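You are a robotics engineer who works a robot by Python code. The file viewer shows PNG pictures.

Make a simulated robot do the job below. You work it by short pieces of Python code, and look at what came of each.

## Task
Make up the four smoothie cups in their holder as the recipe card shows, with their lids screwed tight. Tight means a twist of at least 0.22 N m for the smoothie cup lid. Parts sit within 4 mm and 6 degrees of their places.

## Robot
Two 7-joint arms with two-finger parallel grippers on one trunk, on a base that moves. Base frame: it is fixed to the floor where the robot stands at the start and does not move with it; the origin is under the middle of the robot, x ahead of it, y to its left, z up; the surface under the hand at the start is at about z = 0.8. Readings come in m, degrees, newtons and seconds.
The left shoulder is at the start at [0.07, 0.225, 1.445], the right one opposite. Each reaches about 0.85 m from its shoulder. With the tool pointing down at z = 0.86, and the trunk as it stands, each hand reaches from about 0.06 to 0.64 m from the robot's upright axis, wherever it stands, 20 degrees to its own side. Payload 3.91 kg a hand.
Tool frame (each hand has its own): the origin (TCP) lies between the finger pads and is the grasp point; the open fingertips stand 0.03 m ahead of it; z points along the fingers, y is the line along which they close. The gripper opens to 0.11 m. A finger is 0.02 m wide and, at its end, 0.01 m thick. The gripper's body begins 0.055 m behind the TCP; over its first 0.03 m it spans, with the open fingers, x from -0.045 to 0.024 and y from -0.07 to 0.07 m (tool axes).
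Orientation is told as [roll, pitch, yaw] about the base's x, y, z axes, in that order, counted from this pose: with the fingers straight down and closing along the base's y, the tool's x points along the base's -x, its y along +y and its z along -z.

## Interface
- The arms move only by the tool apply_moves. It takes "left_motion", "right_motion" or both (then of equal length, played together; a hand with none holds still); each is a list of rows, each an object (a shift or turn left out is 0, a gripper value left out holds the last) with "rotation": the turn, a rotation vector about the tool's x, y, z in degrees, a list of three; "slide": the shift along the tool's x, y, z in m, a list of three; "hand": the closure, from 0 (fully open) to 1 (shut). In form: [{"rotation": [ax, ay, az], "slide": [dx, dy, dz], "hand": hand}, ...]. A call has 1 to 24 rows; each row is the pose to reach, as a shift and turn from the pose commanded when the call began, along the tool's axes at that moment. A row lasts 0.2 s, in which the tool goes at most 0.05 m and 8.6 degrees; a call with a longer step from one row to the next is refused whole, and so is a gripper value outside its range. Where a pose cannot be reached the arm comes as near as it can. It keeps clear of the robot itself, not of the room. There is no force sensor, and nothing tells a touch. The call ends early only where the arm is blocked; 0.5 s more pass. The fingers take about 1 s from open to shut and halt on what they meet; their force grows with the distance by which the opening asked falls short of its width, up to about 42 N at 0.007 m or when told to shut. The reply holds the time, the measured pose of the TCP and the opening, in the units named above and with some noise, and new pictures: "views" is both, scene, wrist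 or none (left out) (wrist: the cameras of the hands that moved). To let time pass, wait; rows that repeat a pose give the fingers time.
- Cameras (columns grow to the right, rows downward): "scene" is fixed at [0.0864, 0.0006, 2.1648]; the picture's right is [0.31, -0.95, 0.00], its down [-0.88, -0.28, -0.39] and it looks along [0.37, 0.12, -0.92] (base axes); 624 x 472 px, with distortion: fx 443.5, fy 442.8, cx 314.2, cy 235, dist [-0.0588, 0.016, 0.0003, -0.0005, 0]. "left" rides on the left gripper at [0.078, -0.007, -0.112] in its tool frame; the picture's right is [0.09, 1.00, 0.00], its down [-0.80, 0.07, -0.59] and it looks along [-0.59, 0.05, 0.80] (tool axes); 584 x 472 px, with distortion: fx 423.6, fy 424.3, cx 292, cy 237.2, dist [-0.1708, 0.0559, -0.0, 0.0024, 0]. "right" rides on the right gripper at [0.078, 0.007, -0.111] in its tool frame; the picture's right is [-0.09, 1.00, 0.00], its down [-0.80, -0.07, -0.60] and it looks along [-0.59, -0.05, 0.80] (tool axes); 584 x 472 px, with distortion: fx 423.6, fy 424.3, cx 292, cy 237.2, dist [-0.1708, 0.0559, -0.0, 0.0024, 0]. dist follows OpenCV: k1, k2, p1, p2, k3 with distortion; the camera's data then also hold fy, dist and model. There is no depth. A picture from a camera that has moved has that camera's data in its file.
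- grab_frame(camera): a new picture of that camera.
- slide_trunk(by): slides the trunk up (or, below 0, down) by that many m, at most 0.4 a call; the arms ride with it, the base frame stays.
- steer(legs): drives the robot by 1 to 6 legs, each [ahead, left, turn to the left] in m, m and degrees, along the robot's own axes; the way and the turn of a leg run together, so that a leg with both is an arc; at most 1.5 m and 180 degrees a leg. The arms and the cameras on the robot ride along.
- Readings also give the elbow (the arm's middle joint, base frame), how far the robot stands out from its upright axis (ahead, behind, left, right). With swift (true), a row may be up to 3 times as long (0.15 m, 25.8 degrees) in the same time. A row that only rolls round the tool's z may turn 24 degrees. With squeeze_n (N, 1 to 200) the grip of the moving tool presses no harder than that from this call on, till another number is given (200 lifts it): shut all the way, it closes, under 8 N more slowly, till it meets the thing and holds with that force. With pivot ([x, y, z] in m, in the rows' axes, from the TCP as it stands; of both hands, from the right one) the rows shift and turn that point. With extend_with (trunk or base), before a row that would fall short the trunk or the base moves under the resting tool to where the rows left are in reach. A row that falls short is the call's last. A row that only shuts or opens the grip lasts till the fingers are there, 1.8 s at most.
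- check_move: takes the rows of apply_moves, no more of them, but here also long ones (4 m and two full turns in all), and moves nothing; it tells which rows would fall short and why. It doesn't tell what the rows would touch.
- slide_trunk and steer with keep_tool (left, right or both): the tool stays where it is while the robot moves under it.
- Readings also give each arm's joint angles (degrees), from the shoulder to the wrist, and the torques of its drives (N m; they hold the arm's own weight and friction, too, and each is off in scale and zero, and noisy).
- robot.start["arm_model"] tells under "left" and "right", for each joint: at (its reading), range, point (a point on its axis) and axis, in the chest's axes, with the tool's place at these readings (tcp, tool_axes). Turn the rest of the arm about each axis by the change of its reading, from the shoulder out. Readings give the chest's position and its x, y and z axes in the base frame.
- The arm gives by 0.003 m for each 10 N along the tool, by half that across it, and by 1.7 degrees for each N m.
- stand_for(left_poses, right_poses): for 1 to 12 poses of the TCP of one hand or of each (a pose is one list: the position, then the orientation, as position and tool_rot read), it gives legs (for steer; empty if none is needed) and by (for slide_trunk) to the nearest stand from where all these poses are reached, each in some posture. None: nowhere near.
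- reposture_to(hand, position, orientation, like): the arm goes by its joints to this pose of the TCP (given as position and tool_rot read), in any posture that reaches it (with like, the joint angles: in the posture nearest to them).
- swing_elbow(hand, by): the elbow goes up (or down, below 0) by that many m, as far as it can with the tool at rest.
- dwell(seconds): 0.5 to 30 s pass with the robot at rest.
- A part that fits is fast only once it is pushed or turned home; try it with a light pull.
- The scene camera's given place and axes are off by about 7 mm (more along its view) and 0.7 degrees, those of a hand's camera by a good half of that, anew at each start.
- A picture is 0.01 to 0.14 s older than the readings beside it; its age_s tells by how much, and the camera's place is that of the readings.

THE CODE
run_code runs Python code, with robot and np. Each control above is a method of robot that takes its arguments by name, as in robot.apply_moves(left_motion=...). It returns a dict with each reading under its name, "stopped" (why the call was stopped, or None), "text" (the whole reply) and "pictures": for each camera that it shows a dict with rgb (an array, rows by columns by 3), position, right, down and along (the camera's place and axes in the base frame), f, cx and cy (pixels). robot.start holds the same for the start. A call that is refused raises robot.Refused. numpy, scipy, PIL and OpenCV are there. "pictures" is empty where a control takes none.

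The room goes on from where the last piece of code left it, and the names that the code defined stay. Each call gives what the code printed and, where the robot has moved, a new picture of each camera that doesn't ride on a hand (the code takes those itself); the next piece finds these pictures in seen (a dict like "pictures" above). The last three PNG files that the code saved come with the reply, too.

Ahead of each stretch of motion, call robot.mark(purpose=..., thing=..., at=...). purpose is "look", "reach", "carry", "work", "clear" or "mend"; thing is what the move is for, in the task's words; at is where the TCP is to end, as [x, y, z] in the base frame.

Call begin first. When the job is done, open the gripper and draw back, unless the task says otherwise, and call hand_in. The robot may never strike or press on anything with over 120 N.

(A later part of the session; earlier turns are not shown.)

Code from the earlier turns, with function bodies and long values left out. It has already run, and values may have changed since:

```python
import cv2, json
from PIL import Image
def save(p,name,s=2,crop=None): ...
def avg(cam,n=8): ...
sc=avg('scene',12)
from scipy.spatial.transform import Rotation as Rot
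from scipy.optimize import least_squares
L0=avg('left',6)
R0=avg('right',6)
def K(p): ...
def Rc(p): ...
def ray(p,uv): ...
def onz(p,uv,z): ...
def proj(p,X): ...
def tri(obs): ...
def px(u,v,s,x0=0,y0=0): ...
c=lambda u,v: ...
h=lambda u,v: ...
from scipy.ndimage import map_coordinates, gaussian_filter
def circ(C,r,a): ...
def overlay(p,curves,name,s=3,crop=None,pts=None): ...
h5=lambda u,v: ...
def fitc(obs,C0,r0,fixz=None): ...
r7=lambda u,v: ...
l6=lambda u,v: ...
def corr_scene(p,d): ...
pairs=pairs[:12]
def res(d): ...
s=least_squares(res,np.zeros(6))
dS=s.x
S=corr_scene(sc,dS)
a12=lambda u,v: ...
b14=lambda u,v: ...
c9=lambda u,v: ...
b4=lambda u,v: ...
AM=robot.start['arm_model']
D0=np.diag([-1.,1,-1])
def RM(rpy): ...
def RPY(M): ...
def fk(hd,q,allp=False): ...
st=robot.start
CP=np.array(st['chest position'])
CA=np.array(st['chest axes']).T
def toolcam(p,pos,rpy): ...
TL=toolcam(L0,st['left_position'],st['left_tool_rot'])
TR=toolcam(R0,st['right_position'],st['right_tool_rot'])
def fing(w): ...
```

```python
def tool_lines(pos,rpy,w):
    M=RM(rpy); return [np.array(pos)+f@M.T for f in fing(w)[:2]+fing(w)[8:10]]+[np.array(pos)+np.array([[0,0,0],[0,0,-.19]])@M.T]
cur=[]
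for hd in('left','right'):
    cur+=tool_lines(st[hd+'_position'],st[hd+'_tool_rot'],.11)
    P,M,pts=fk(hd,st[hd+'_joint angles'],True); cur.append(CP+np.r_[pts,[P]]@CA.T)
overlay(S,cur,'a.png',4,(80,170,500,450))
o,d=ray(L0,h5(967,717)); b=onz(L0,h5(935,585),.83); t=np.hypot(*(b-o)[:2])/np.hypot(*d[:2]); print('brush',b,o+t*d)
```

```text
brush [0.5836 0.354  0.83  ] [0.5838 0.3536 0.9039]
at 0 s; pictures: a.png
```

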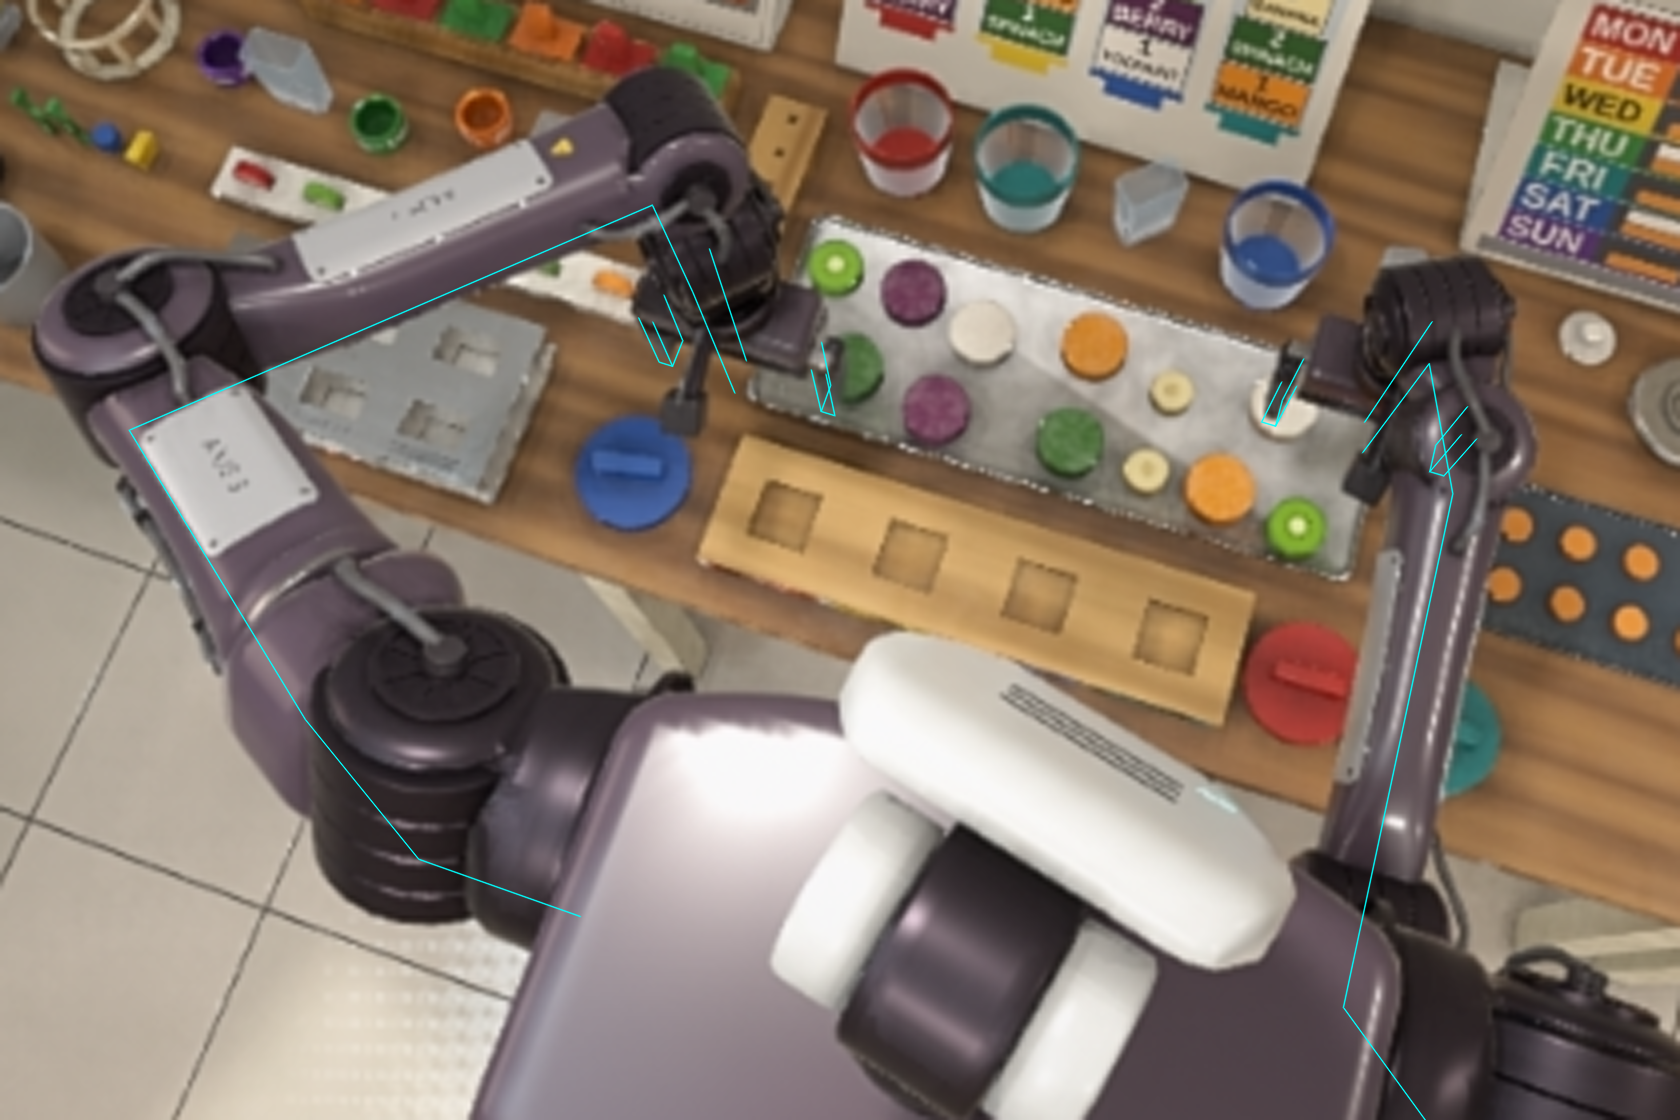

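```python
import time
_ax={h:np.array([np.array(a)/np.linalg.norm(a) for a in AM[h]['axis']]) for h in AM}
def rod(a,t):
    Kx=np.array([[0,-a[2],a[1]],[a[2],0,-a[0]],[-a[1],a[0],0]]); return np.eye(3)+np.sin(t)*Kx+(1-np.cos(t))*Kx@Kx
def fkj(hd,q):
    m=AM[hd]; Rm=np.eye(3); t=np.zeros(3); pts=[];ax=[]
    for i in range(7):
        a=_ax[hd][i]; p=np.array(m['point'][i]); pts.append(Rm@p+t); ax.append(Rm@a)
        Ri=rod(a,np.radians(q[i]-m['at'][i])); t=t+Rm@(p-Ri@p); Rm=Rm@Ri
    P=Rm@np.array(m['tcp'])+t; M=Rm@np.array(m['tool_axes']).T; pts=np.array(pts); ax=np.array(ax)
    return P,M,np.r_[np.cross(ax,P-pts).T,ax.T*0.2],pts
def ik(hd,P,M,q0,it=60,marg=3):
    rg=np.array(AM[hd]['range']); lo=rg[:,0]+marg; hi=rg[:,1]-marg; q=np.clip(np.array(q0,float),lo,hi)
    for _ in range(it):
        p,m,J,pts=fkj(hd,q); e=np.r_[P-p,0.2*Rot.from_matrix(M@m.T).as_rotvec()]
        if np.linalg.norm(e)<5e-4: break
        W=np.ones(7)
        for k in range(3):
            Jw=J*W; dq=W*(Jw.T@np.linalg.solve(Jw@Jw.T+1e-4*np.eye(6),e)); dq=np.degrees(dq)
            bad=((q>=hi-1e-6)&(dq>0))|((q<=lo+1e-6)&(dq<0))
            if not bad.any(): break
            W[bad]=0
        dq*=min(1,15/max(1e-9,np.abs(dq).max())); q=np.clip(q+dq,lo,hi)
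    return q,np.linalg.norm(e),pts
def tochest(P,M,bx,by,tr,hdg=0):
    Z=Rot.from_euler('z',hdg,degrees=True).as_matrix(); C=Z@CA; o=np.array([bx,by,tr])+Z@CP
    return C.T@(np.array(P)-o),C.T@M
seeds={'left':[st['left_joint angles'],[10,5,0,90,23,-100,-26],[40,40,-50,80,-50,-40,90]],'right':[st['right_joint angles'],[54,59,70,108,82,-21,-133],[54,59,-70,108,-82,-21,133],[40,40,50,80,50,-40,-90]]}
def reach(hd,P,rpy,bx,by,tr,hdg=0):
    p,m=tochest(P,RM(rpy),bx,by,tr,hdg); best=min((ik(hd,p,m,s,40) for s in seeds[hd]),key=lambda r:r[1]); return best
t0=time.time()
for bx in (0.05,0.1,0.15):
  for tr in (-.1,-.2,-.3):
    print(bx,tr,'yel',[round(reach('left',(0.862,.889,.885),(0,pt,0),bx,.66,tr)[1]*1000) for pt in(-30,-40,-50,-60)],
     'red',[round(reach('left',(0.715,.25,.89),(0,pt,0),bx,.04,tr)[1]*1000) for pt in(0,-15,-30)],
     'teal',[round(reach('left',(0.715,.142,.89),(0,pt,0),bx,.04,tr)[1]*1000) for pt in(0,-15,-30)],
     'blue',[round(reach('right',(0.71,-.067,.89),(0,pt,0),bx,.04,tr)[1]*1000) for pt in(0,-15,-30)],
     'p2',[round(reach('left',(0.389,.135,.93),(0,pt,0),bx,.04,tr)[1]*1000) for pt in(0,-30,-50)],
     'p4L',[round(reach('left',(0.389,-.08,.93),(0,pt,0),bx,.04,tr)[1]*1000) for pt in(0,-30)],
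     'p3R',[round(reach('right',(0.389,.03,.93),(0,pt,0),bx,.04,tr)[1]*1000) for pt in(0,-30)])
print(time.time()-t0)
```

```text
0.05 -0.1 yel [45, 31, 23, 21] red [0, 0, 0] teal [0, 0, 0] blue [0, 0, 0] p2 [0, 0, 0] p4L [0, 0] p3R [0, 0]
0.05 -0.2 yel [12, 0, 0, 0] red [0, 0, 0] teal [0, 0, 0] blue [0, 0, 0] p2 [22, 0, 0] p4L [23, 0] p3R [32, 0]
0.05 -0.3 yel [0, 0, 0, 0] red [0, 0, 0] teal [0, 0, 0] blue [0, 0, 0] p2 [37, 40, 42] p4L [63, 28] p3R [57, 20]
0.1 -0.1 yel [3, 0, 0, 0] red [0, 0, 0] teal [0, 0, 0] blue [0, 0, 0] p2 [0, 0, 0] p4L [0, 0] p3R [0, 0]
0.1 -0.2 yel [0, 0, 0, 0] red [0, 0, 0] teal [0, 0, 0] blue [0, 0, 0] p2 [23, 14, 5] p4L [28, 0] p3R [30, 0]
0.1 -0.3 yel [0, 0, 0, 0] red [0, 0, 0] teal [0, 0, 0] blue [0, 0, 0] p2 [57, 74, 74] p4L [78, 41] p3R [81, 38]
0.15 -0.1 yel [0, 0, 0, 0] red [0, 0, 0] teal [0, 0, 0] blue [0, 0, 0] p2 [0, 0, 0] p4L [0, 0] p3R [0, 0]
0.15 -0.2 yel [0, 0, 0, 0] red [0, 0, 0] teal [0, 0, 0] blue [0, 0, 0] p2 [28, 32, 12] p4L [30, 9] p3R [27, 0]
0.15 -0.3 yel [0, 0, 0, 0] red [0, 0, 0] teal [0, 0, 0] blue [0, 0, 0] p2 [77, 105, 105] p4L [82, 54] p3R [88, 64]
10.153074979782104
at 0 s; pictures: none, as the robot has not moved
```

```python
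for cam in('left','right'):
    ps=[robot.grab_frame(camera=cam) for _ in range(5)]
    print(ps[0]['text'][:600]); print(np.array([np.r_[p['pictures'][cam]['position'],p['pictures'][cam]['along']] for p in ps]))
from scipy.spatial.transform import Slerp
CMD={h:[np.array(st[h+'_position']),RM([0,0,0]),0.0] for h in('left','right')}
LAST={'r':st}; LOG=[]
def H(w): return float(np.clip(1-w/0.11,0,1))
def dense(hd,wps,blend=0.04):
    # wps: (pos, rpy or None, width or None[, speed factor[, blend]])
    P=[CMD[hd][0]];M=[CMD[hd][1]];G=[CMD[hd][2]];V=[1];B=[0]
    for w in wps:
        P.append(np.array(w[0],float)); M.append(M[-1] if w[1] is None else (w[1] if np.ndim(w[1])==2 else RM(w[1]))); G.append(G[-1] if w[2] is None else H(w[2]))
        V.append(w[3] if len(w)>3 else 1); B.append(w[4] if len(w)>4 else blend)
    n=len(P)-1; u=np.linspace(0,n,n*200+1); P=np.array(P)
    i=np.minimum(u.astype(int),n-1); f=u-i
    pos=P[i]+(P[i+1]-P[i])*f[:,None]; ln=np.linalg.norm(np.diff(P,axis=0),axis=1)
    for k in range(1,n):
        if B[k]<=0 or ln[k-1]<1e-6 or ln[k]<1e-6: continue
        a=min(.5,B[k]/ln[k-1]); b=min(.5,B[k]/ln[k]); m=(u>=k-a)&(u<=k+b)
        t=np.where(u[m]<k,(u[m]-k+a)/a/2,.5+(u[m]-k)/b/2)[:,None]
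        pos[m]=(1-t)**2*(P[k]+(P[k-1]-P[k])*a)+2*t*(1-t)*P[k]+t*t*(P[k]+(P[k+1]-P[k])*b)
    rot=Slerp(np.arange(n+1),Rot.from_matrix(np.array(M)))(u); g=np.interp(u,np.arange(n+1),G)
    ds=np.maximum(np.linalg.norm(np.diff(pos,axis=0),axis=1)/0.046,np.degrees((rot[:-1].inv()*rot[1:]).magnitude())/8.0)/np.array(V)[i[:-1]+1]
    ds=np.maximum(ds,np.abs(np.diff(g))/0.25)+1e-9
    return pos,rot,g,np.r_[0,np.cumsum(ds)]
def sample(D,N):
    pos,rot,g,s=D
    w=np.ones(N)
    if N>=4: w[0]=.55; w[-1]=.4; w[-2]=.8
    ss=np.cumsum(w)/w.sum()*s[-1]; j=np.clip(np.searchsorted(s,ss),0,len(s)-1); j[-1]=len(s)-1
    return [(pos[k],rot[int(k)].as_matrix(),g[k]) for k in j]
def nrows(D): 
    n=int(np.ceil(D[3][-1])); return max(1,n) if n<3 else int(np.ceil(D[3][-1]+1.25))
def torows(hd,poses):
    P0,M0,_=CMD[hd]
    return [{'slide':(M0.T@(p-P0)).tolist(),'rotation':np.degrees(Rot.from_matrix(M0.T@m).as_rotvec()).tolist(),'hand':float(g)} for p,m,g in poses]
def report(r,hs=('left','right')):
    LAST['r']=r; LOG.append({k:v for k,v in r.items() if k not in('pictures',)})
    print('t',r['time_s'],'stopped',r['stopped'])
    for hd in hs:
        e=(np.array(r[hd+'_position'])-CMD[hd][0])*1000
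        print(' ',hd,r[hd+'_position'],r[hd+'_tool_rot'],'w',r[hd+'_grip_width'],'err',e.round(1),'q',r[hd+'_joint angles'],'tq',r[hd+'_joint torques'])
    known=('time_s','left_','right_','trunk travel','robot x','stands out','chest','at ')
    for l in r['text'].split('\n'):
        if not l.startswith(known): print('  !',l)
def resync(r,hs=('left','right')):
    for hd in hs: CMD[hd][0]=np.array(r[hd+'_position']); CMD[hd][1]=RM(r[hd+'_tool_rot'])
def play(poses,check=False,**kw):
    N=max(len(v) for v in poses.values())
    poses={h:list(v)+[v[-1]]*(N-len(v)) for h,v in poses.items()}
    if check:
        k=list(range(N)) if N<=24 else np.linspace(0,N-1,24).round().astype(int)
        t=robot.check_move(**{h+'_motion':torows(h,[v[i] for i in k]) for h,v in poses.items()})['text']; print('check',N,t); return t
    nch=int(np.ceil(N/24)); cuts=np.linspace(0,N,nch+1).round().astype(int)
    for a,b in zip(cuts[:-1],cuts[1:]):
        r=robot.apply_moves(**{h+'_motion':torows(h,v[a:b]) for h,v in poses.items()},**kw)
        for h,v in poses.items(): CMD[h]=[v[b-1][0].copy(),v[b-1][1].copy(),v[b-1][2]]
        report(r,list(poses))
        if r['stopped']: raise RuntimeError('stopped: '+str(r['stopped']))
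    return r
def plan(hd,wps,N=None):
    D=dense(hd,wps); return sample(D,N or nrows(D))
def move(left=None,right=None,check=False,**kw):
    Ds={h:dense(h,w) for h,w in(('left',left),('right',right)) if w}
    N=max(nrows(D) for D in Ds.values())
    return play({h:sample(D,N) for h,D in Ds.items()},check,**kw)
```

```text
taken
[[ 0.3545  0.2569  1.1585  0.5896  0.0476 -0.8063]
 [ 0.3545  0.2569  1.1585  0.5896  0.0476 -0.8063]
 [ 0.3545  0.2569  1.1585  0.5896  0.0476 -0.8063]
 [ 0.3545  0.2569  1.1585  0.5896  0.0476 -0.8063]
 [ 0.3545  0.2569  1.1585  0.5896  0.0476 -0.8063]]
taken
[[ 0.445  -0.1426  1.1376  0.59   -0.0574 -0.8054]
 [ 0.445  -0.1426  1.1376  0.59   -0.0574 -0.8054]
 [ 0.445  -0.1426  1.1376  0.59   -0.0574 -0.8054]
 [ 0.445  -0.1426  1.1376  0.59   -0.0574 -0.8054]
 [ 0.445  -0.1426  1.1376  0.59   -0.0574 -0.8054]]
at 0 s; pictures: none, as the robot has not moved
```

```python
robot.mark(purpose='reach',thing='yellow smoothie cup',at=[0.862,0.889,0.885])
r=robot.slide_trunk(by=-0.15,keep_tool='both'); report(r); print(r['left_elbow'],r['right_elbow'],r['stands out'],r['chest position'],r['trunk travel left (down, up)'])
if not r['stopped'] and min(r['left_position'][2],r['right_position'][2])>1.0:
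    r=robot.steer(legs=[[0,0.68,0],[0.08,0.06,0]]); resync(r); report(r); print(r['text'])
    print({k:v for k,v in r['pictures']['scene'].items() if k!='rgb'})
    L1=avg('left',4); R1=avg('right',4); sc1=avg('scene',8); save(L1,'l.png'); save(R1,'r.png'); save(sc1,'a.png',2.5)
```

```text
t 0.7 stopped None
  left [0.4306, 0.2622, 1.0465] [-0.3, 0.4, -0.1] w 0.1099 err [-0.8 -1.  -0.2] q [54.1, 59.8, -70.7, 108.5, -82.5, -20.9, 134.0] tq [11.59, 4.71, 7.16, 3.19, -0.06, 0.01, -0.02]
  right [0.5229, -0.1495, 1.0256] [-0.3, 0.1, -0.3] w 0.11 err [0.6 0.1 0. ] q [10.8, -5.8, -2.2, 93.4, -23.5, -104.2, 26.4] tq [11.88, -1.84, 1.17, 7.47, 0.16, -0.34, -0.11]
  ! right hand out of reach, approached as far as the arm can: row 1
[0.2079, 0.4742, 1.3513] [0.1448, -0.1942, 1.1558] [0.573, 0.264, 0.551, 0.284] [0.0388, 0.0009, 1.4464] [-0.939, 0.001]
t 6.4 stopped None
  left [0.5108, 1.0029, 1.045] [-0.3, 0.4, 0.0] w 0.1099 err [0. 0. 0.] q [55.6, 55.9, -71.2, 101.5, -83.2, -20.0, 131.2] tq [11.96, 4.1, 7.26, 3.63, -0.06, -0.12, 0.0]
  right [0.6029, 0.5909, 1.0247] [-0.4, 0.3, -0.2] w 0.11 err [0. 0. 0.] q [15.4, -5.4, -2.0, 86.1, -22.8, -102.6, 25.9] tq [13.45, -1.98, 1.49, 7.0, 0.1, -0.28, -0.13]
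time_s: 6.4
left_position: [0.5108, 1.0029, 1.045]
left_tool_rot: [-0.3, 0.4, 0.0]
left_grip_width: 0.1099
left_joint angles: [55.6, 55.9, -71.2, 101.5, -83.2, -20.0, 131.2]
left_joint torques: [11.96, 4.1, 7.26, 3.63, -0.06, -0.12, 0.0]
left_elbow: [0.3028, 1.2015, 1.346]
right_position: [0.6029, 0.5909, 1.0247]
right_tool_rot: [-0.4, 0.3, -0.2]
right_grip_width: 0.11
right_joint angles: [15.4, -5.4, -2.0, 86.1, -22.8, -102.6, 25.9]
right_joint torques: [13.45, -1.98, 1.49, 7.0, 0.1, -0.28, -0.13]
right_elbow: [0.2481, 0.5438, 1.1629]
trunk travel left (down, up): [-0.94, 0.0]
robot x, y, heading: [0.0806, 0.7375, 0.2]
stands out: [0.573, 0.265, 0.54, 0.282]
chest position: [0.0872, 0.7423, 1.4449]
chest axes: [[1.0, 0.0014, -0.0052], [-0.0014, 1.0, -0.002], [0.0052, 0.002, 1.0]]
{'position': array([0.0864, 0.0006, 2.1648]), 'right': array([ 0.3084, -0.9512,  0.    ]), 'down': array([-0.8755, -0.2839, -0.391 ]), 'along': array([ 0.3719,  0.1206, -0.9204]), 'f': 443.5, 'cx': 314.2, 'cy': 235.0, 'fy': 442.8, 'dist': array([-0.0588,  0.016 ,  0.0003, -0.0005,  0.    ]), 'model': 'radial', 'age_s': 0.073}
at 6 s; pictures: scene, l.png, r.png, a.png
```

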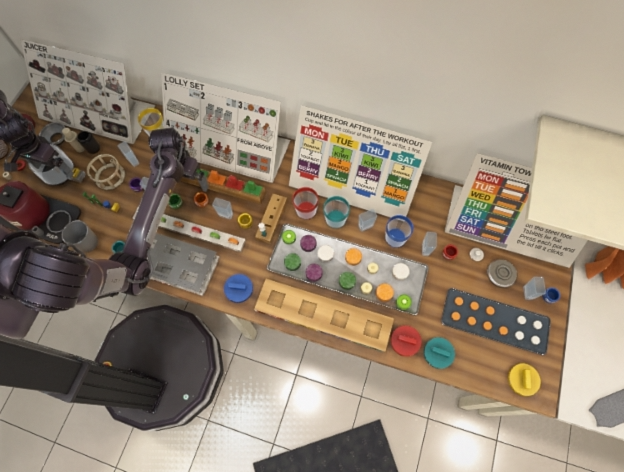

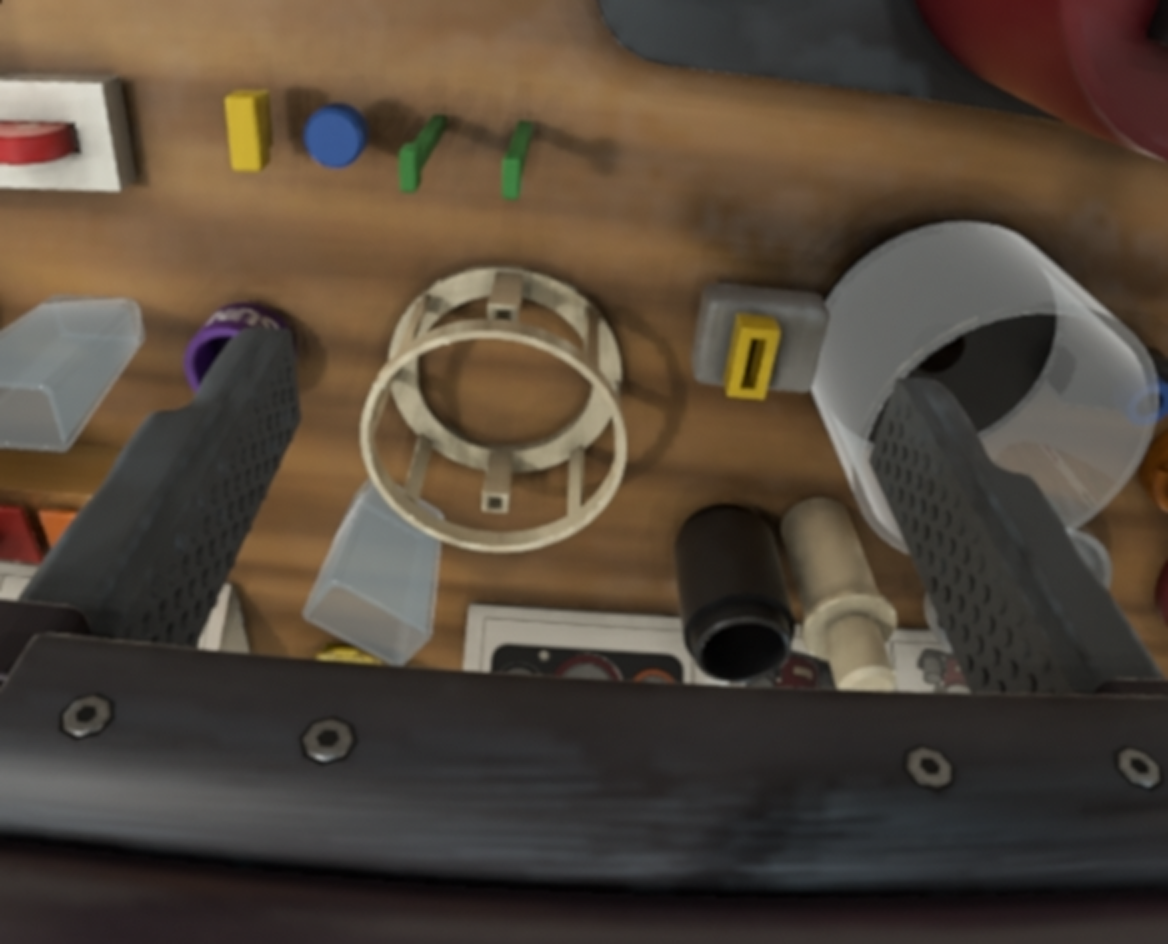

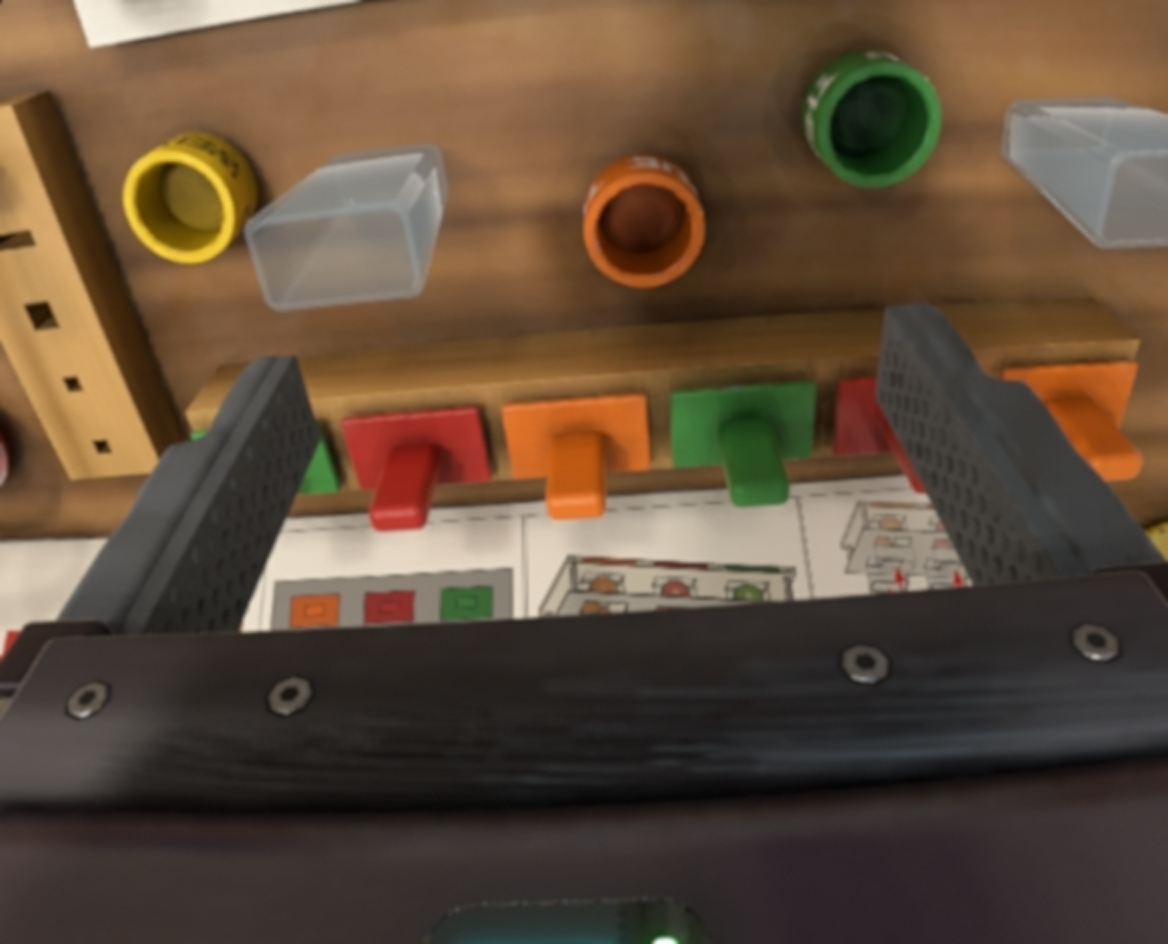

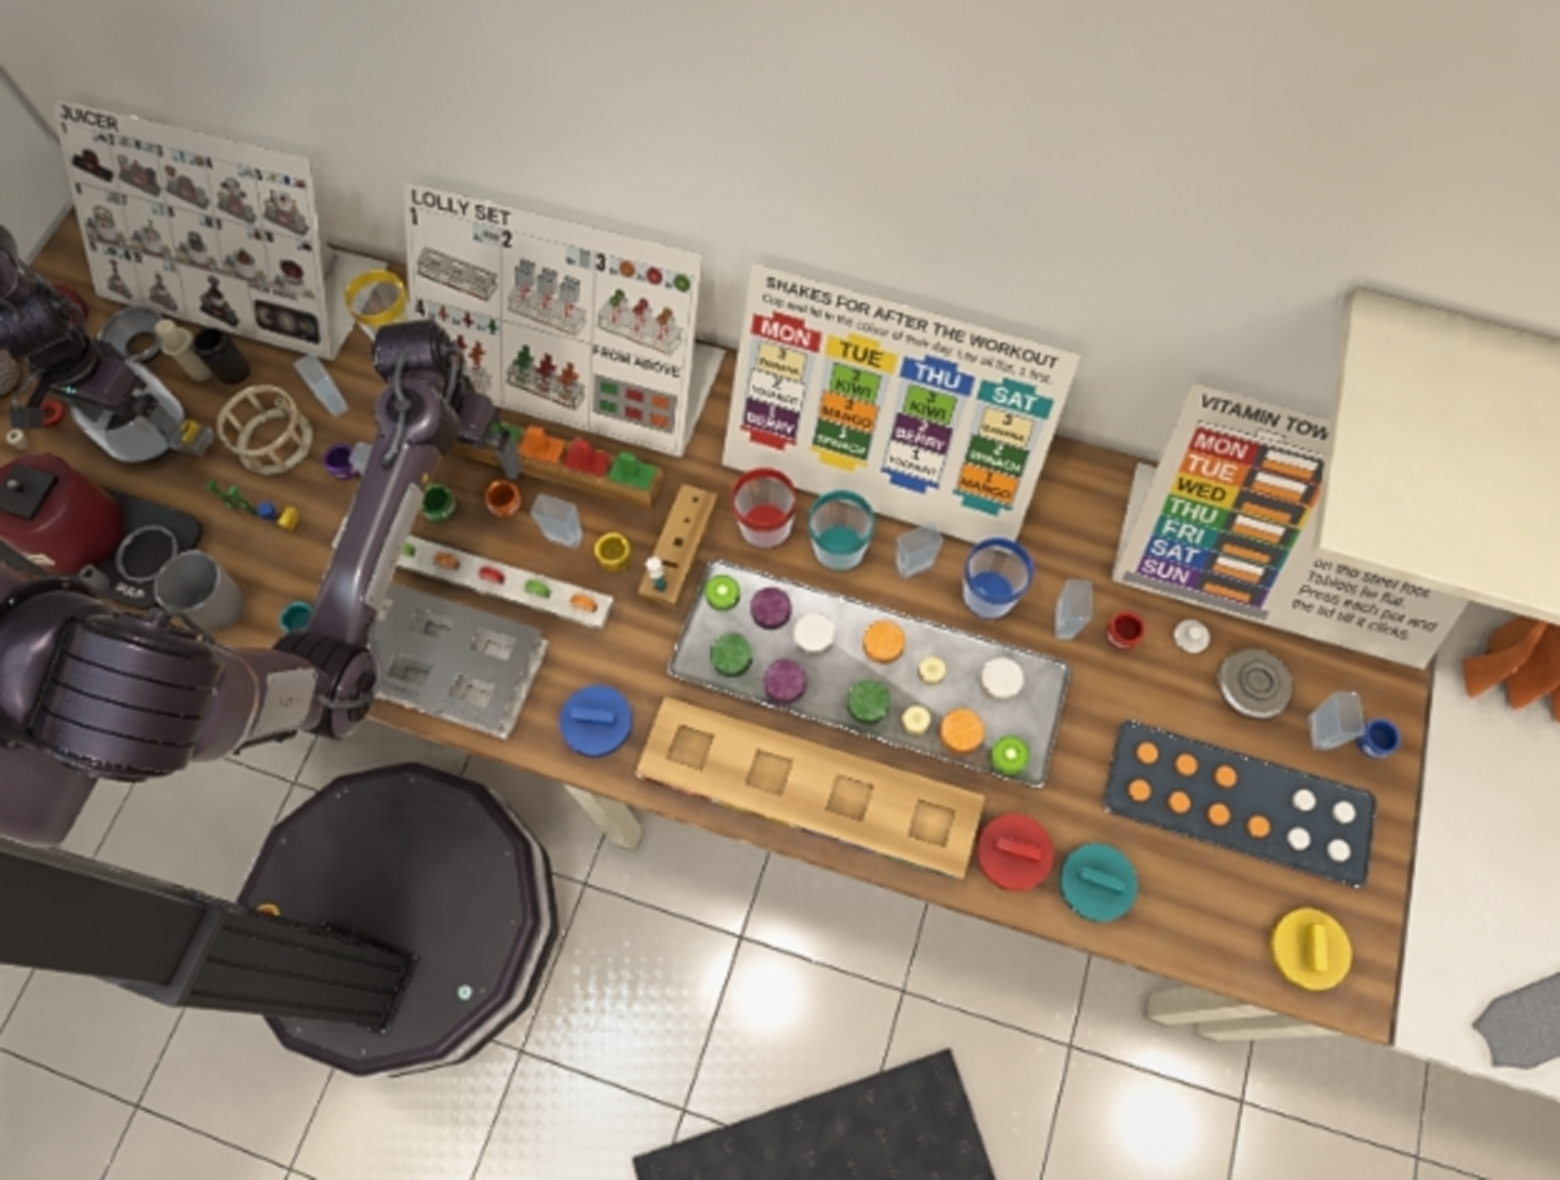

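```python
r=LAST['r']
for rr in (st,LOG[0],r):
  for hd in('left','right'):
    cp=np.array(rr['chest position']); ca=np.array(rr['chest axes']).T
    P,M=fk(hd,rr[hd+'_joint angles']); print(hd,np.array(rr[hd+'_position'])-(cp+ca@P),RPY(ca@M))
CP=np.array(r['chest position'])-[0.0806,0.7375,0]; CA=np.array(r['chest axes']).T
for bx in (0.15,0.2,0.25,0.3):
    print(bx,'yel',[round(reach('left',(0.862,.889,.885),(0,pt,0),bx,.74,0)[1]*1000) for pt in(-20,-30,-40,-50,-60)],
     'red',[round(reach('left',(0.715,.25,.89),(0,pt,0),bx,.04,0)[1]*1000) for pt in(0,-15,-30)],
     'teal',[round(reach('left',(0.715,.142,.89),(0,pt,0),bx,.04,0)[1]*1000) for pt in(0,-15,-30)],
     'blue',[round(reach('right',(0.71,-.067,.89),(0,pt,0),bx,.04,0)[1]*1000) for pt in(0,-15,-30)],
     'p2',[round(reach('left',(0.389,.135,.93),(0,pt,0),bx,.04,0)[1]*1000) for pt in(0,-30,-50)],
     'p4L',[round(reach('left',(0.389,-.08,.93),(0,pt,0),bx,.04,0)[1]*1000) for pt in(0,-30)],
     'p3R',[round(reach('right',(0.389,.03,.93),(0,pt,0),bx,.04,0)[1]*1000) for pt in(0,-30)])
s25=lambda u,v:px(u,v,2.5)
print('leg',onz(S,s25(635,848),0),onz(S,s25(641,825),0),onz(S,s25(615,842),0),'leg R',onz(S,s25(1150,1018),0),onz(S,s25(1148,995),0))
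print('base',[onz(S,s25(*q),.25) for q in[(410,763),(545,930),(360,1075),(240,905)]],'column',onz(S,s25(417,957),.25),onz(S,s25(385,1030),.25))
print('mould',onz(L1,h(385,635),.88),onz(S,s25(312,367),.88),onz(L1,h(400,500),.8))
print('cards L1',onz(L1,h(470,605),.8),onz(L1,h(228,585),.8))
```

```text
left [ 0.0261  0.0022 -0.007 ] [-0.1092 -1.2285 -0.171 ]
right [ 0.0249  0.0022 -0.0094] [-0.1299 -1.4742 -0.1915]
left [ 0.0266  0.0014 -0.0073] [-0.2054 -1.0921 -0.1517]
right [ 0.0259  0.0028 -0.0105] [-0.2454 -1.3989 -0.4112]
left [ 0.0279  0.0006 -0.0082] [-0.2475 -1.0752  0.0617]
right [ 0.0268  0.0012 -0.0101] [-0.2198 -1.2922 -0.146 ]
0.15 yel [55, 41, 31, 32, 31] red [0, 0, 0] teal [0, 0, 0] blue [0, 0, 0] p2 [0, 0, 0] p4L [0, 0] p3R [0, 0]
0.2 yel [17, 2, 0, 0, 0] red [0, 0, 0] teal [0, 0, 0] blue [0, 0, 0] p2 [0, 0, 0] p4L [0, 0] p3R [0, 0]
0.25 yel [0, 0, 0, 0, 0] red [0, 0, 0] teal [0, 0, 0] blue [0, 0, 0] p2 [0, 0, 0] p4L [0, 0] p3R [0, 0]
0.3 yel [0, 0, 0, 0, 0] red [0, 0, 0] teal [0, 0, 0] blue [0, 0, 0] p2 [0, 0, 0] p4L [0, 0] p3R [0, 0]
leg [0.3464 0.4213 0.    ] [0.3922 0.4259 0.    ] [0.3453 0.4629 0.    ] leg R [ 0.3377 -0.5985  0.    ] [ 0.3767 -0.587   0.    ]
base [array([0.3337, 0.8122, 0.25  ]), array([0.1404, 0.47  , 0.25  ]), array([-0.167 ,  0.6714,  0.25  ]), array([0.0132, 0.9895, 0.25  ])] column [0.032  0.6594 0.25  ] [-0.0909  0.6617  0.25  ]
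mould [0.74   0.9254 0.88  ] [0.7317 0.9305 0.88  ] [0.7205 0.9196 0.8   ]
cards L1 [0.7961 0.9579 0.8   ] [0.7959 0.8104 0.8   ]
at 6 s; pictures: none, as the robot has not moved
```

```python
robot.mark(purpose='reach',thing='yellow smoothie cup',at=[0.862,0.887,0.893])
r=robot.steer(legs=[[0.15,0.05,0]]); resync(r); report(r); print(r['robot x, y, heading'],r['chest position'])
L2=avg('left',4); R2=avg('right',4); st2=r
Mg=RM([0,-30,0]); Yg=np.array([0.862,0.887,0.893])
pre=Yg-0.11*Mg[:,2]
t=move(left=[(pre,Mg,0.10),(Yg,Mg,0.10)],check=True)
```

```text
t 8.6 stopped None
  left [0.6605, 1.0536, 1.0437] [-0.3, 0.5, 0.1] w 0.1099 err [0. 0. 0.] q [55.7, 55.7, -71.2, 101.2, -83.2, -20.0, 131.0] tq [11.8, 3.95, 7.14, 3.44, -0.07, -0.15, -0.01]
  right [0.7535, 0.6402, 1.0245] [-0.3, 0.3, -0.1] w 0.11 err [0. 0. 0.] q [15.6, -5.4, -2.0, 85.8, -22.8, -102.5, 25.9] tq [13.0, -1.75, 1.45, 7.27, 0.04, -0.32, -0.07]
[0.229, 0.7858, 0.3] [0.2358, 0.7922, 1.4457]
check 9 every row is in reach
at 9 s; pictures: scene
```

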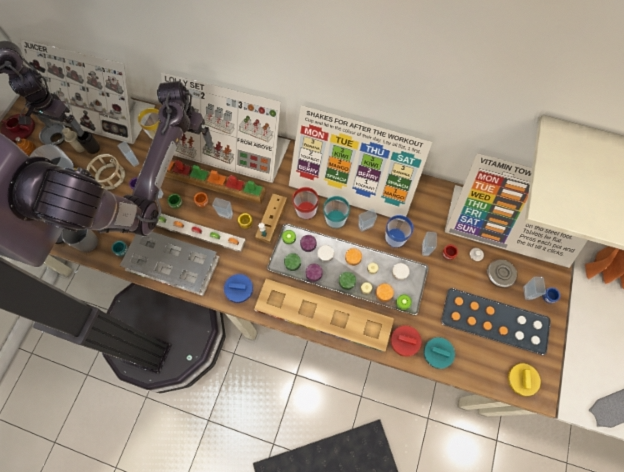

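```python
pre=Yg-0.115*Mg[:,2]
r=move(left=[(pre,Mg,0.10)])
L3=avg('left',4); st3=r
save(L2,'a.png'); save(R2,'r.png'); save(L3,'l.png',2.5)
```

```text
t 11.5 stopped None
  left [0.801, 0.8846, 0.9949] [0.3, -30.0, -0.1] w 0.0998 err [-3.5 -2.4  2.3] q [59.7, 29.1, -88.3, 82.5, -45.1, -44.7, 123.2] tq [15.6, 0.44, 7.57, 3.65, 0.72, -0.41, -0.02]
  ! left joints allow a turn about the tool's z of: [340.0, -180.0]
at 12 s; pictures: scene, a.png, r.png, l.png
```

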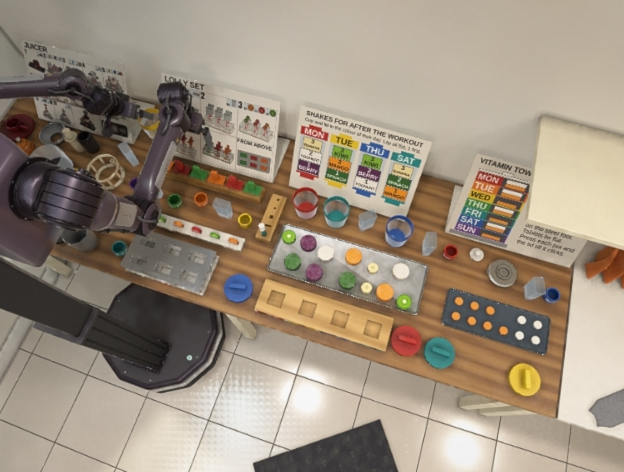

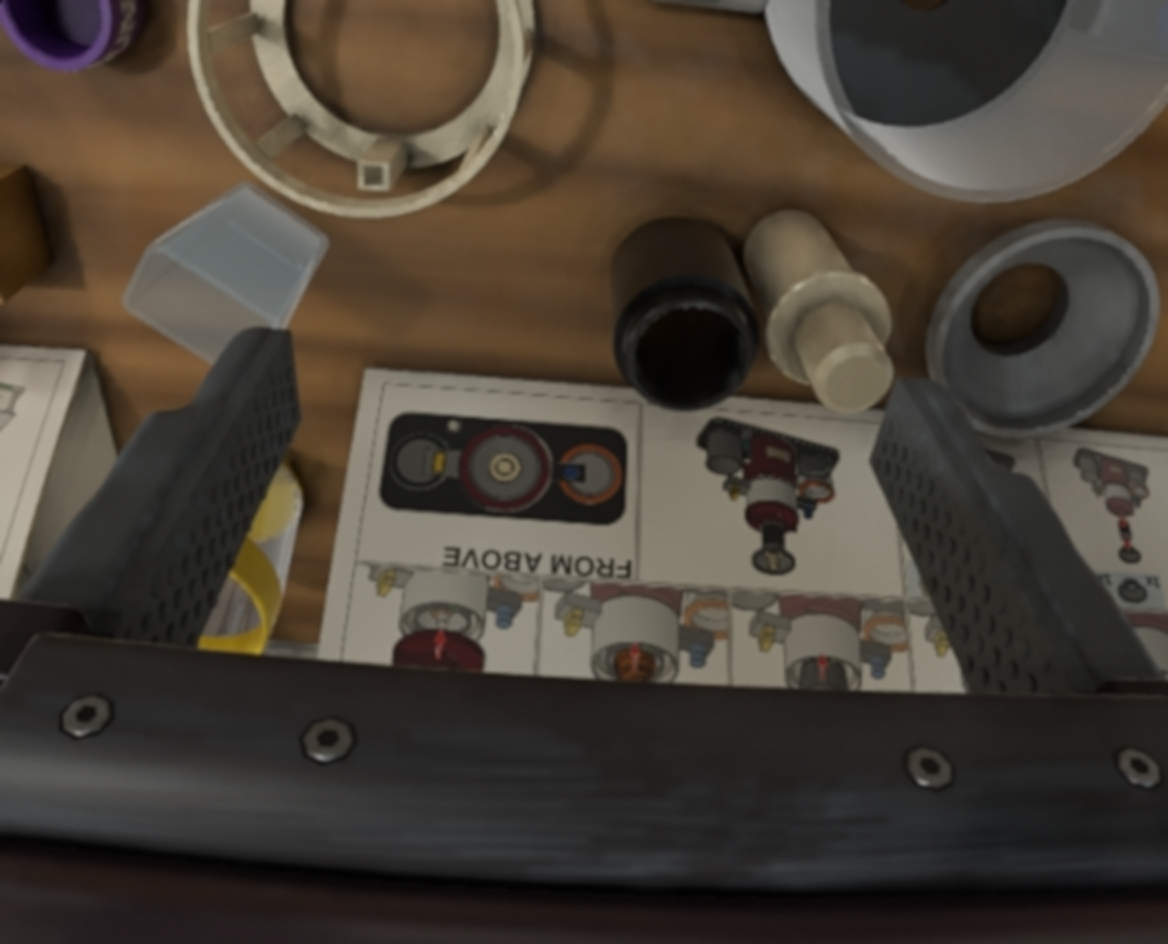

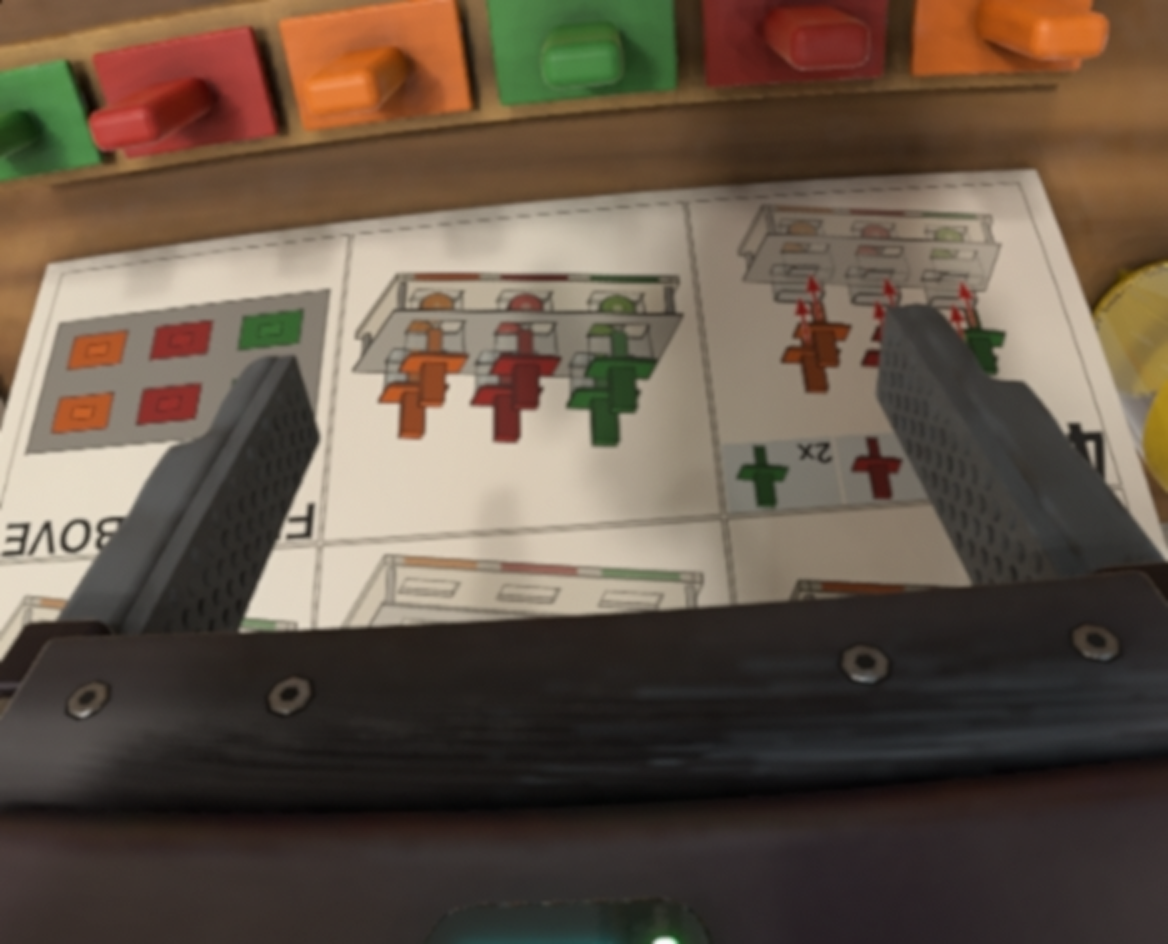

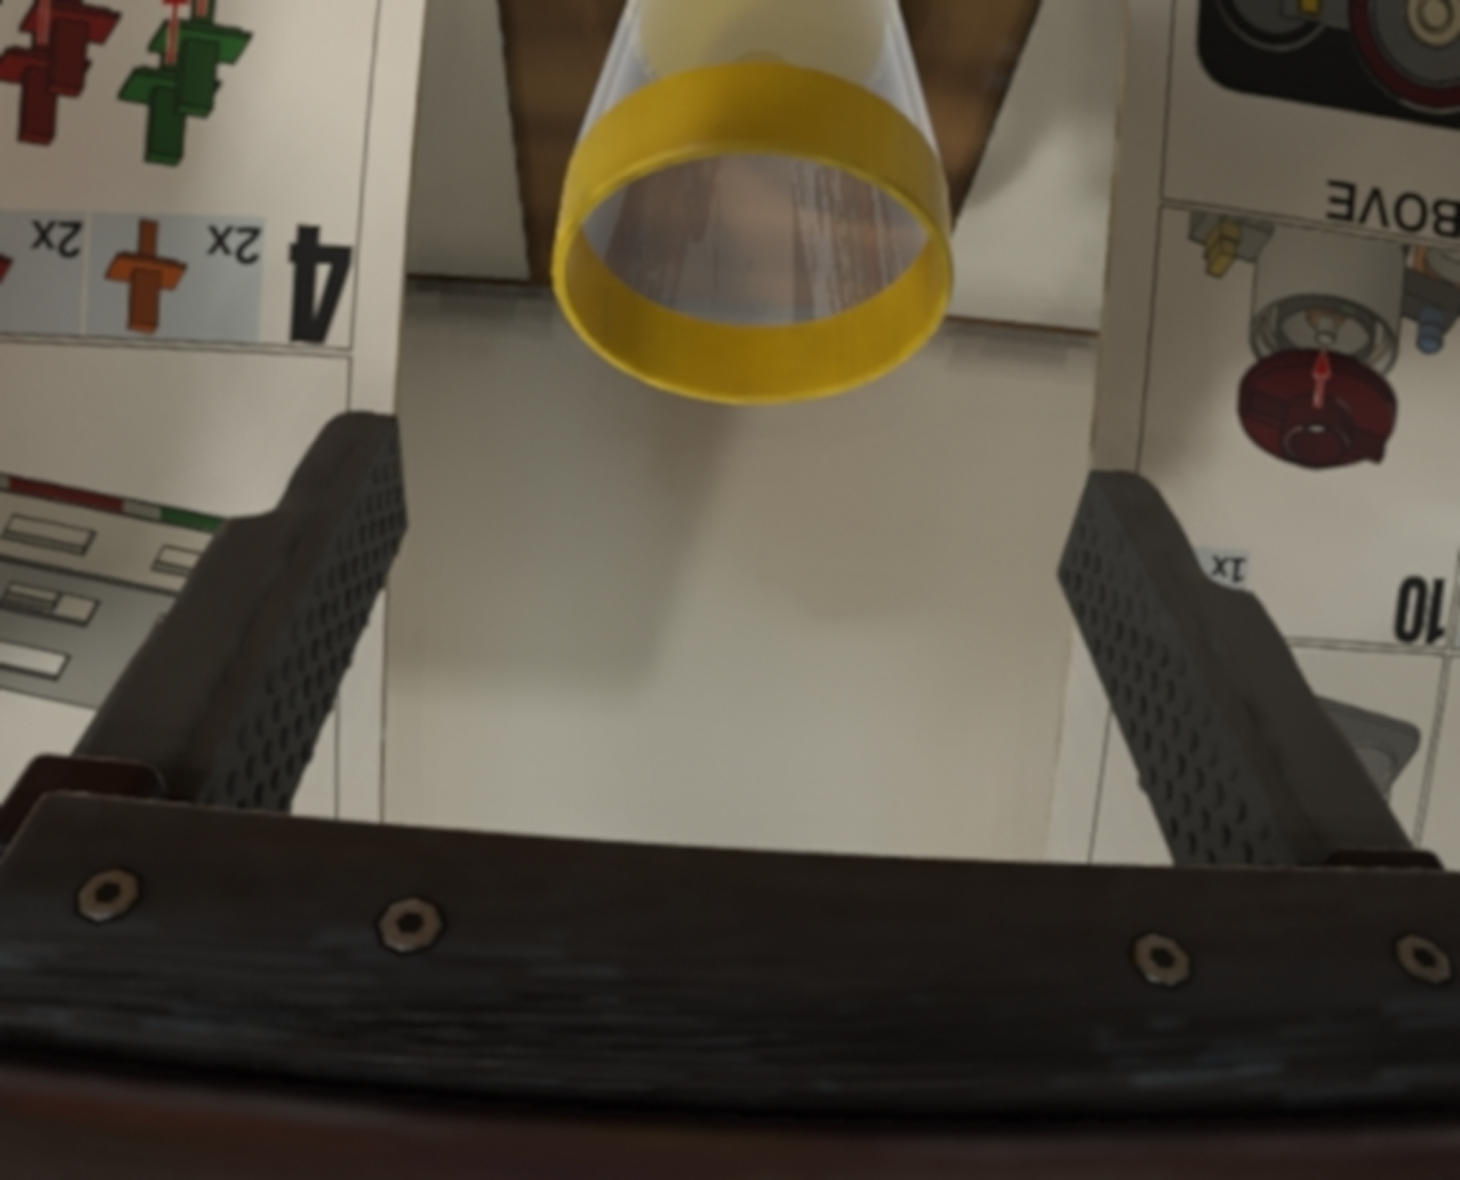

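```python
# nominal mounts from the many readings
views={'L0':('left',L0,st),'R0':('right',R0,st),'L1':('left',L1,LOG[1]),'R1':('right',R1,LOG[1]),'L2':('left',L2,st2),'R2':('right',R2,st2),'L3':('left',L3,st3)}
for k,(hd,p,r) in views.items():
    T=toolcam(p,r[hd+'_position'],r[hd+'_tool_rot']); print(k,T['position'],T['right'],T['down'],T['along'])
def dark(p,uv,rad=3):
    g=p['rgb'].astype(float).mean(2); u,v=uv
    for _ in range(5):
        yy,xx=np.mgrid[-rad:rad:25j,-rad:rad:25j]; z=map_coordinates(g,[v+yy,u+xx],order=3); m=xx**2+yy**2<=rad**2
        w=np.clip(np.percentile(z[m],60)-z,0,None)*m; u+=(w*xx).sum()/w.sum(); v+=(w*yy).sum()/w.sum()
    return np.array([u,v])
SCR={'left':[dark(L0,h5(*q),5) for q in[(107,893),(409,923),(1162,958),(1423,957)]],'right':[dark(R0,h5(*q),5) for q in[(110,873),(362,869),(1082,829),(1370,801)]]}
print(SCR)
def two(p,crops,s):
    return np.hstack([cv2.resize(np.clip(255*(p['rgb'][b:d,a:c_]/255.)**.7,0,255).astype(np.uint8),None,fx=s,fy=s,interpolation=cv2.INTER_CUBIC) for a,b,c_,d in crops])
Image.fromarray(np.vstack([two(L0,[(100,155,170,225),(420,175,490,245)],10),two(R0,[(100,165,170,235),(425,140,495,210)],10)])).save('a.png')
sift=cv2.SIFT_create(contrastThreshold=0.015)
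def gmask(hd,w=.11):
    m=np.full((472,584),255,np.uint8)
    if hd=='left': poly=[(0,290),(70,195),(120,155),(165,160),(168,215),(115,315),(470,335),(420,232),(435,180),(480,185),(584,310),(584,472),(0,472)]
    else: poly=[(0,300),(80,212),(122,170),(163,172),(175,220),(135,310),(475,285),(425,195),(428,145),(475,145),(525,190),(584,260),(584,472),(0,472)]
    cv2.fillPoly(m,[np.array(poly,np.int32)],0); return m
def undist_warp(p,z,box,res=0.0006,nrm=None):
    pass
def feats(p,hd):
    g=cv2.cvtColor(p['rgb'],cv2.COLOR_RGB2GRAY); g=cv2.resize(g,None,fx=2,fy=2,interpolation=cv2.INTER_CUBIC)
    k,d=sift.detectAndCompute(g,cv2.resize(gmask(hd),None,fx=2,fy=2,interpolation=cv2.INTER_NEAREST))
    return np.array([px(*q.pt,2) for q in k]),d
F={k:feats(p,hd) for k,(hd,p,r) in views.items()}
MT={}
for a,b in[('L1','L2'),('R1','R2'),('L2','L3'),('R2','L3'),('L0','R1'),('L1','R1')]:
    ms=cv2.BFMatcher().knnMatch(F[a][1],F[b][1],k=2); out=[]
    for m,n in ms:
        if m.distance<.8*n.distance:
            X,e=tri([(views[a][1],F[a][0][m.queryIdx]),(views[b][1],F[b][0][m.trainIdx])])
            if np.abs(e).max()<12 and .77<X[2]<1.05: out.append((F[a][0][m.queryIdx],F[b][0][m.trainIdx],X))
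    MT[a,b]=out; print(a,b,len(out))
```

```text
L0 [ 0.0773 -0.0068 -0.1115] [0.0876 0.9961 0.0008] [-0.8009  0.0709 -0.5946] [-0.5923  0.0514  0.8041]
R0 [ 0.0775  0.0065 -0.1119] [-0.0896  0.9959  0.0009] [-0.8012 -0.0716 -0.5941] [-0.5916 -0.0539  0.8045]
L1 [ 0.0767 -0.0069 -0.1121] [0.0868 0.9962 0.0007] [-0.8007  0.0702 -0.595 ] [-0.5928  0.0511  0.8038]
R1 [ 0.0788  0.0062 -0.111 ] [-0.0882  0.9961 -0.0015] [-0.7993 -0.0717 -0.5965] [-0.5944 -0.0513  0.8026]
L2 [ 0.0779 -0.0065 -0.1141] [0.0867 0.9962 0.0001] [-0.7995  0.0697 -0.5967] [-0.5943  0.0517  0.8025]
R2 [ 0.078   0.0071 -0.1114] [-0.0873  0.9962 -0.0008] [-0.7999 -0.0704 -0.596 ] [-0.5938 -0.0514  0.803 ]
L3 [ 0.0792 -0.0073 -0.1117] [0.0893 0.9961 0.0018] [-0.8009  0.0728 -0.5944] [-0.5922  0.0517  0.8041]
{'left': [array([ 42.6101, 356.6043]), array([163.5275, 368.6895]), array([464.552 , 382.5997]), array([569.3342, 382.5763])], 'right': [array([ 43.1231, 348.4794]), array([144.2317, 346.523 ]), array([432.2325, 330.4651]), array([547.666 , 319.7372])]}
L1 L2 8
R1 R2 13
L2 L3 41
R2 L3 5
L0 R1 2
L1 R1 1
at 12 s; pictures: a.png
```

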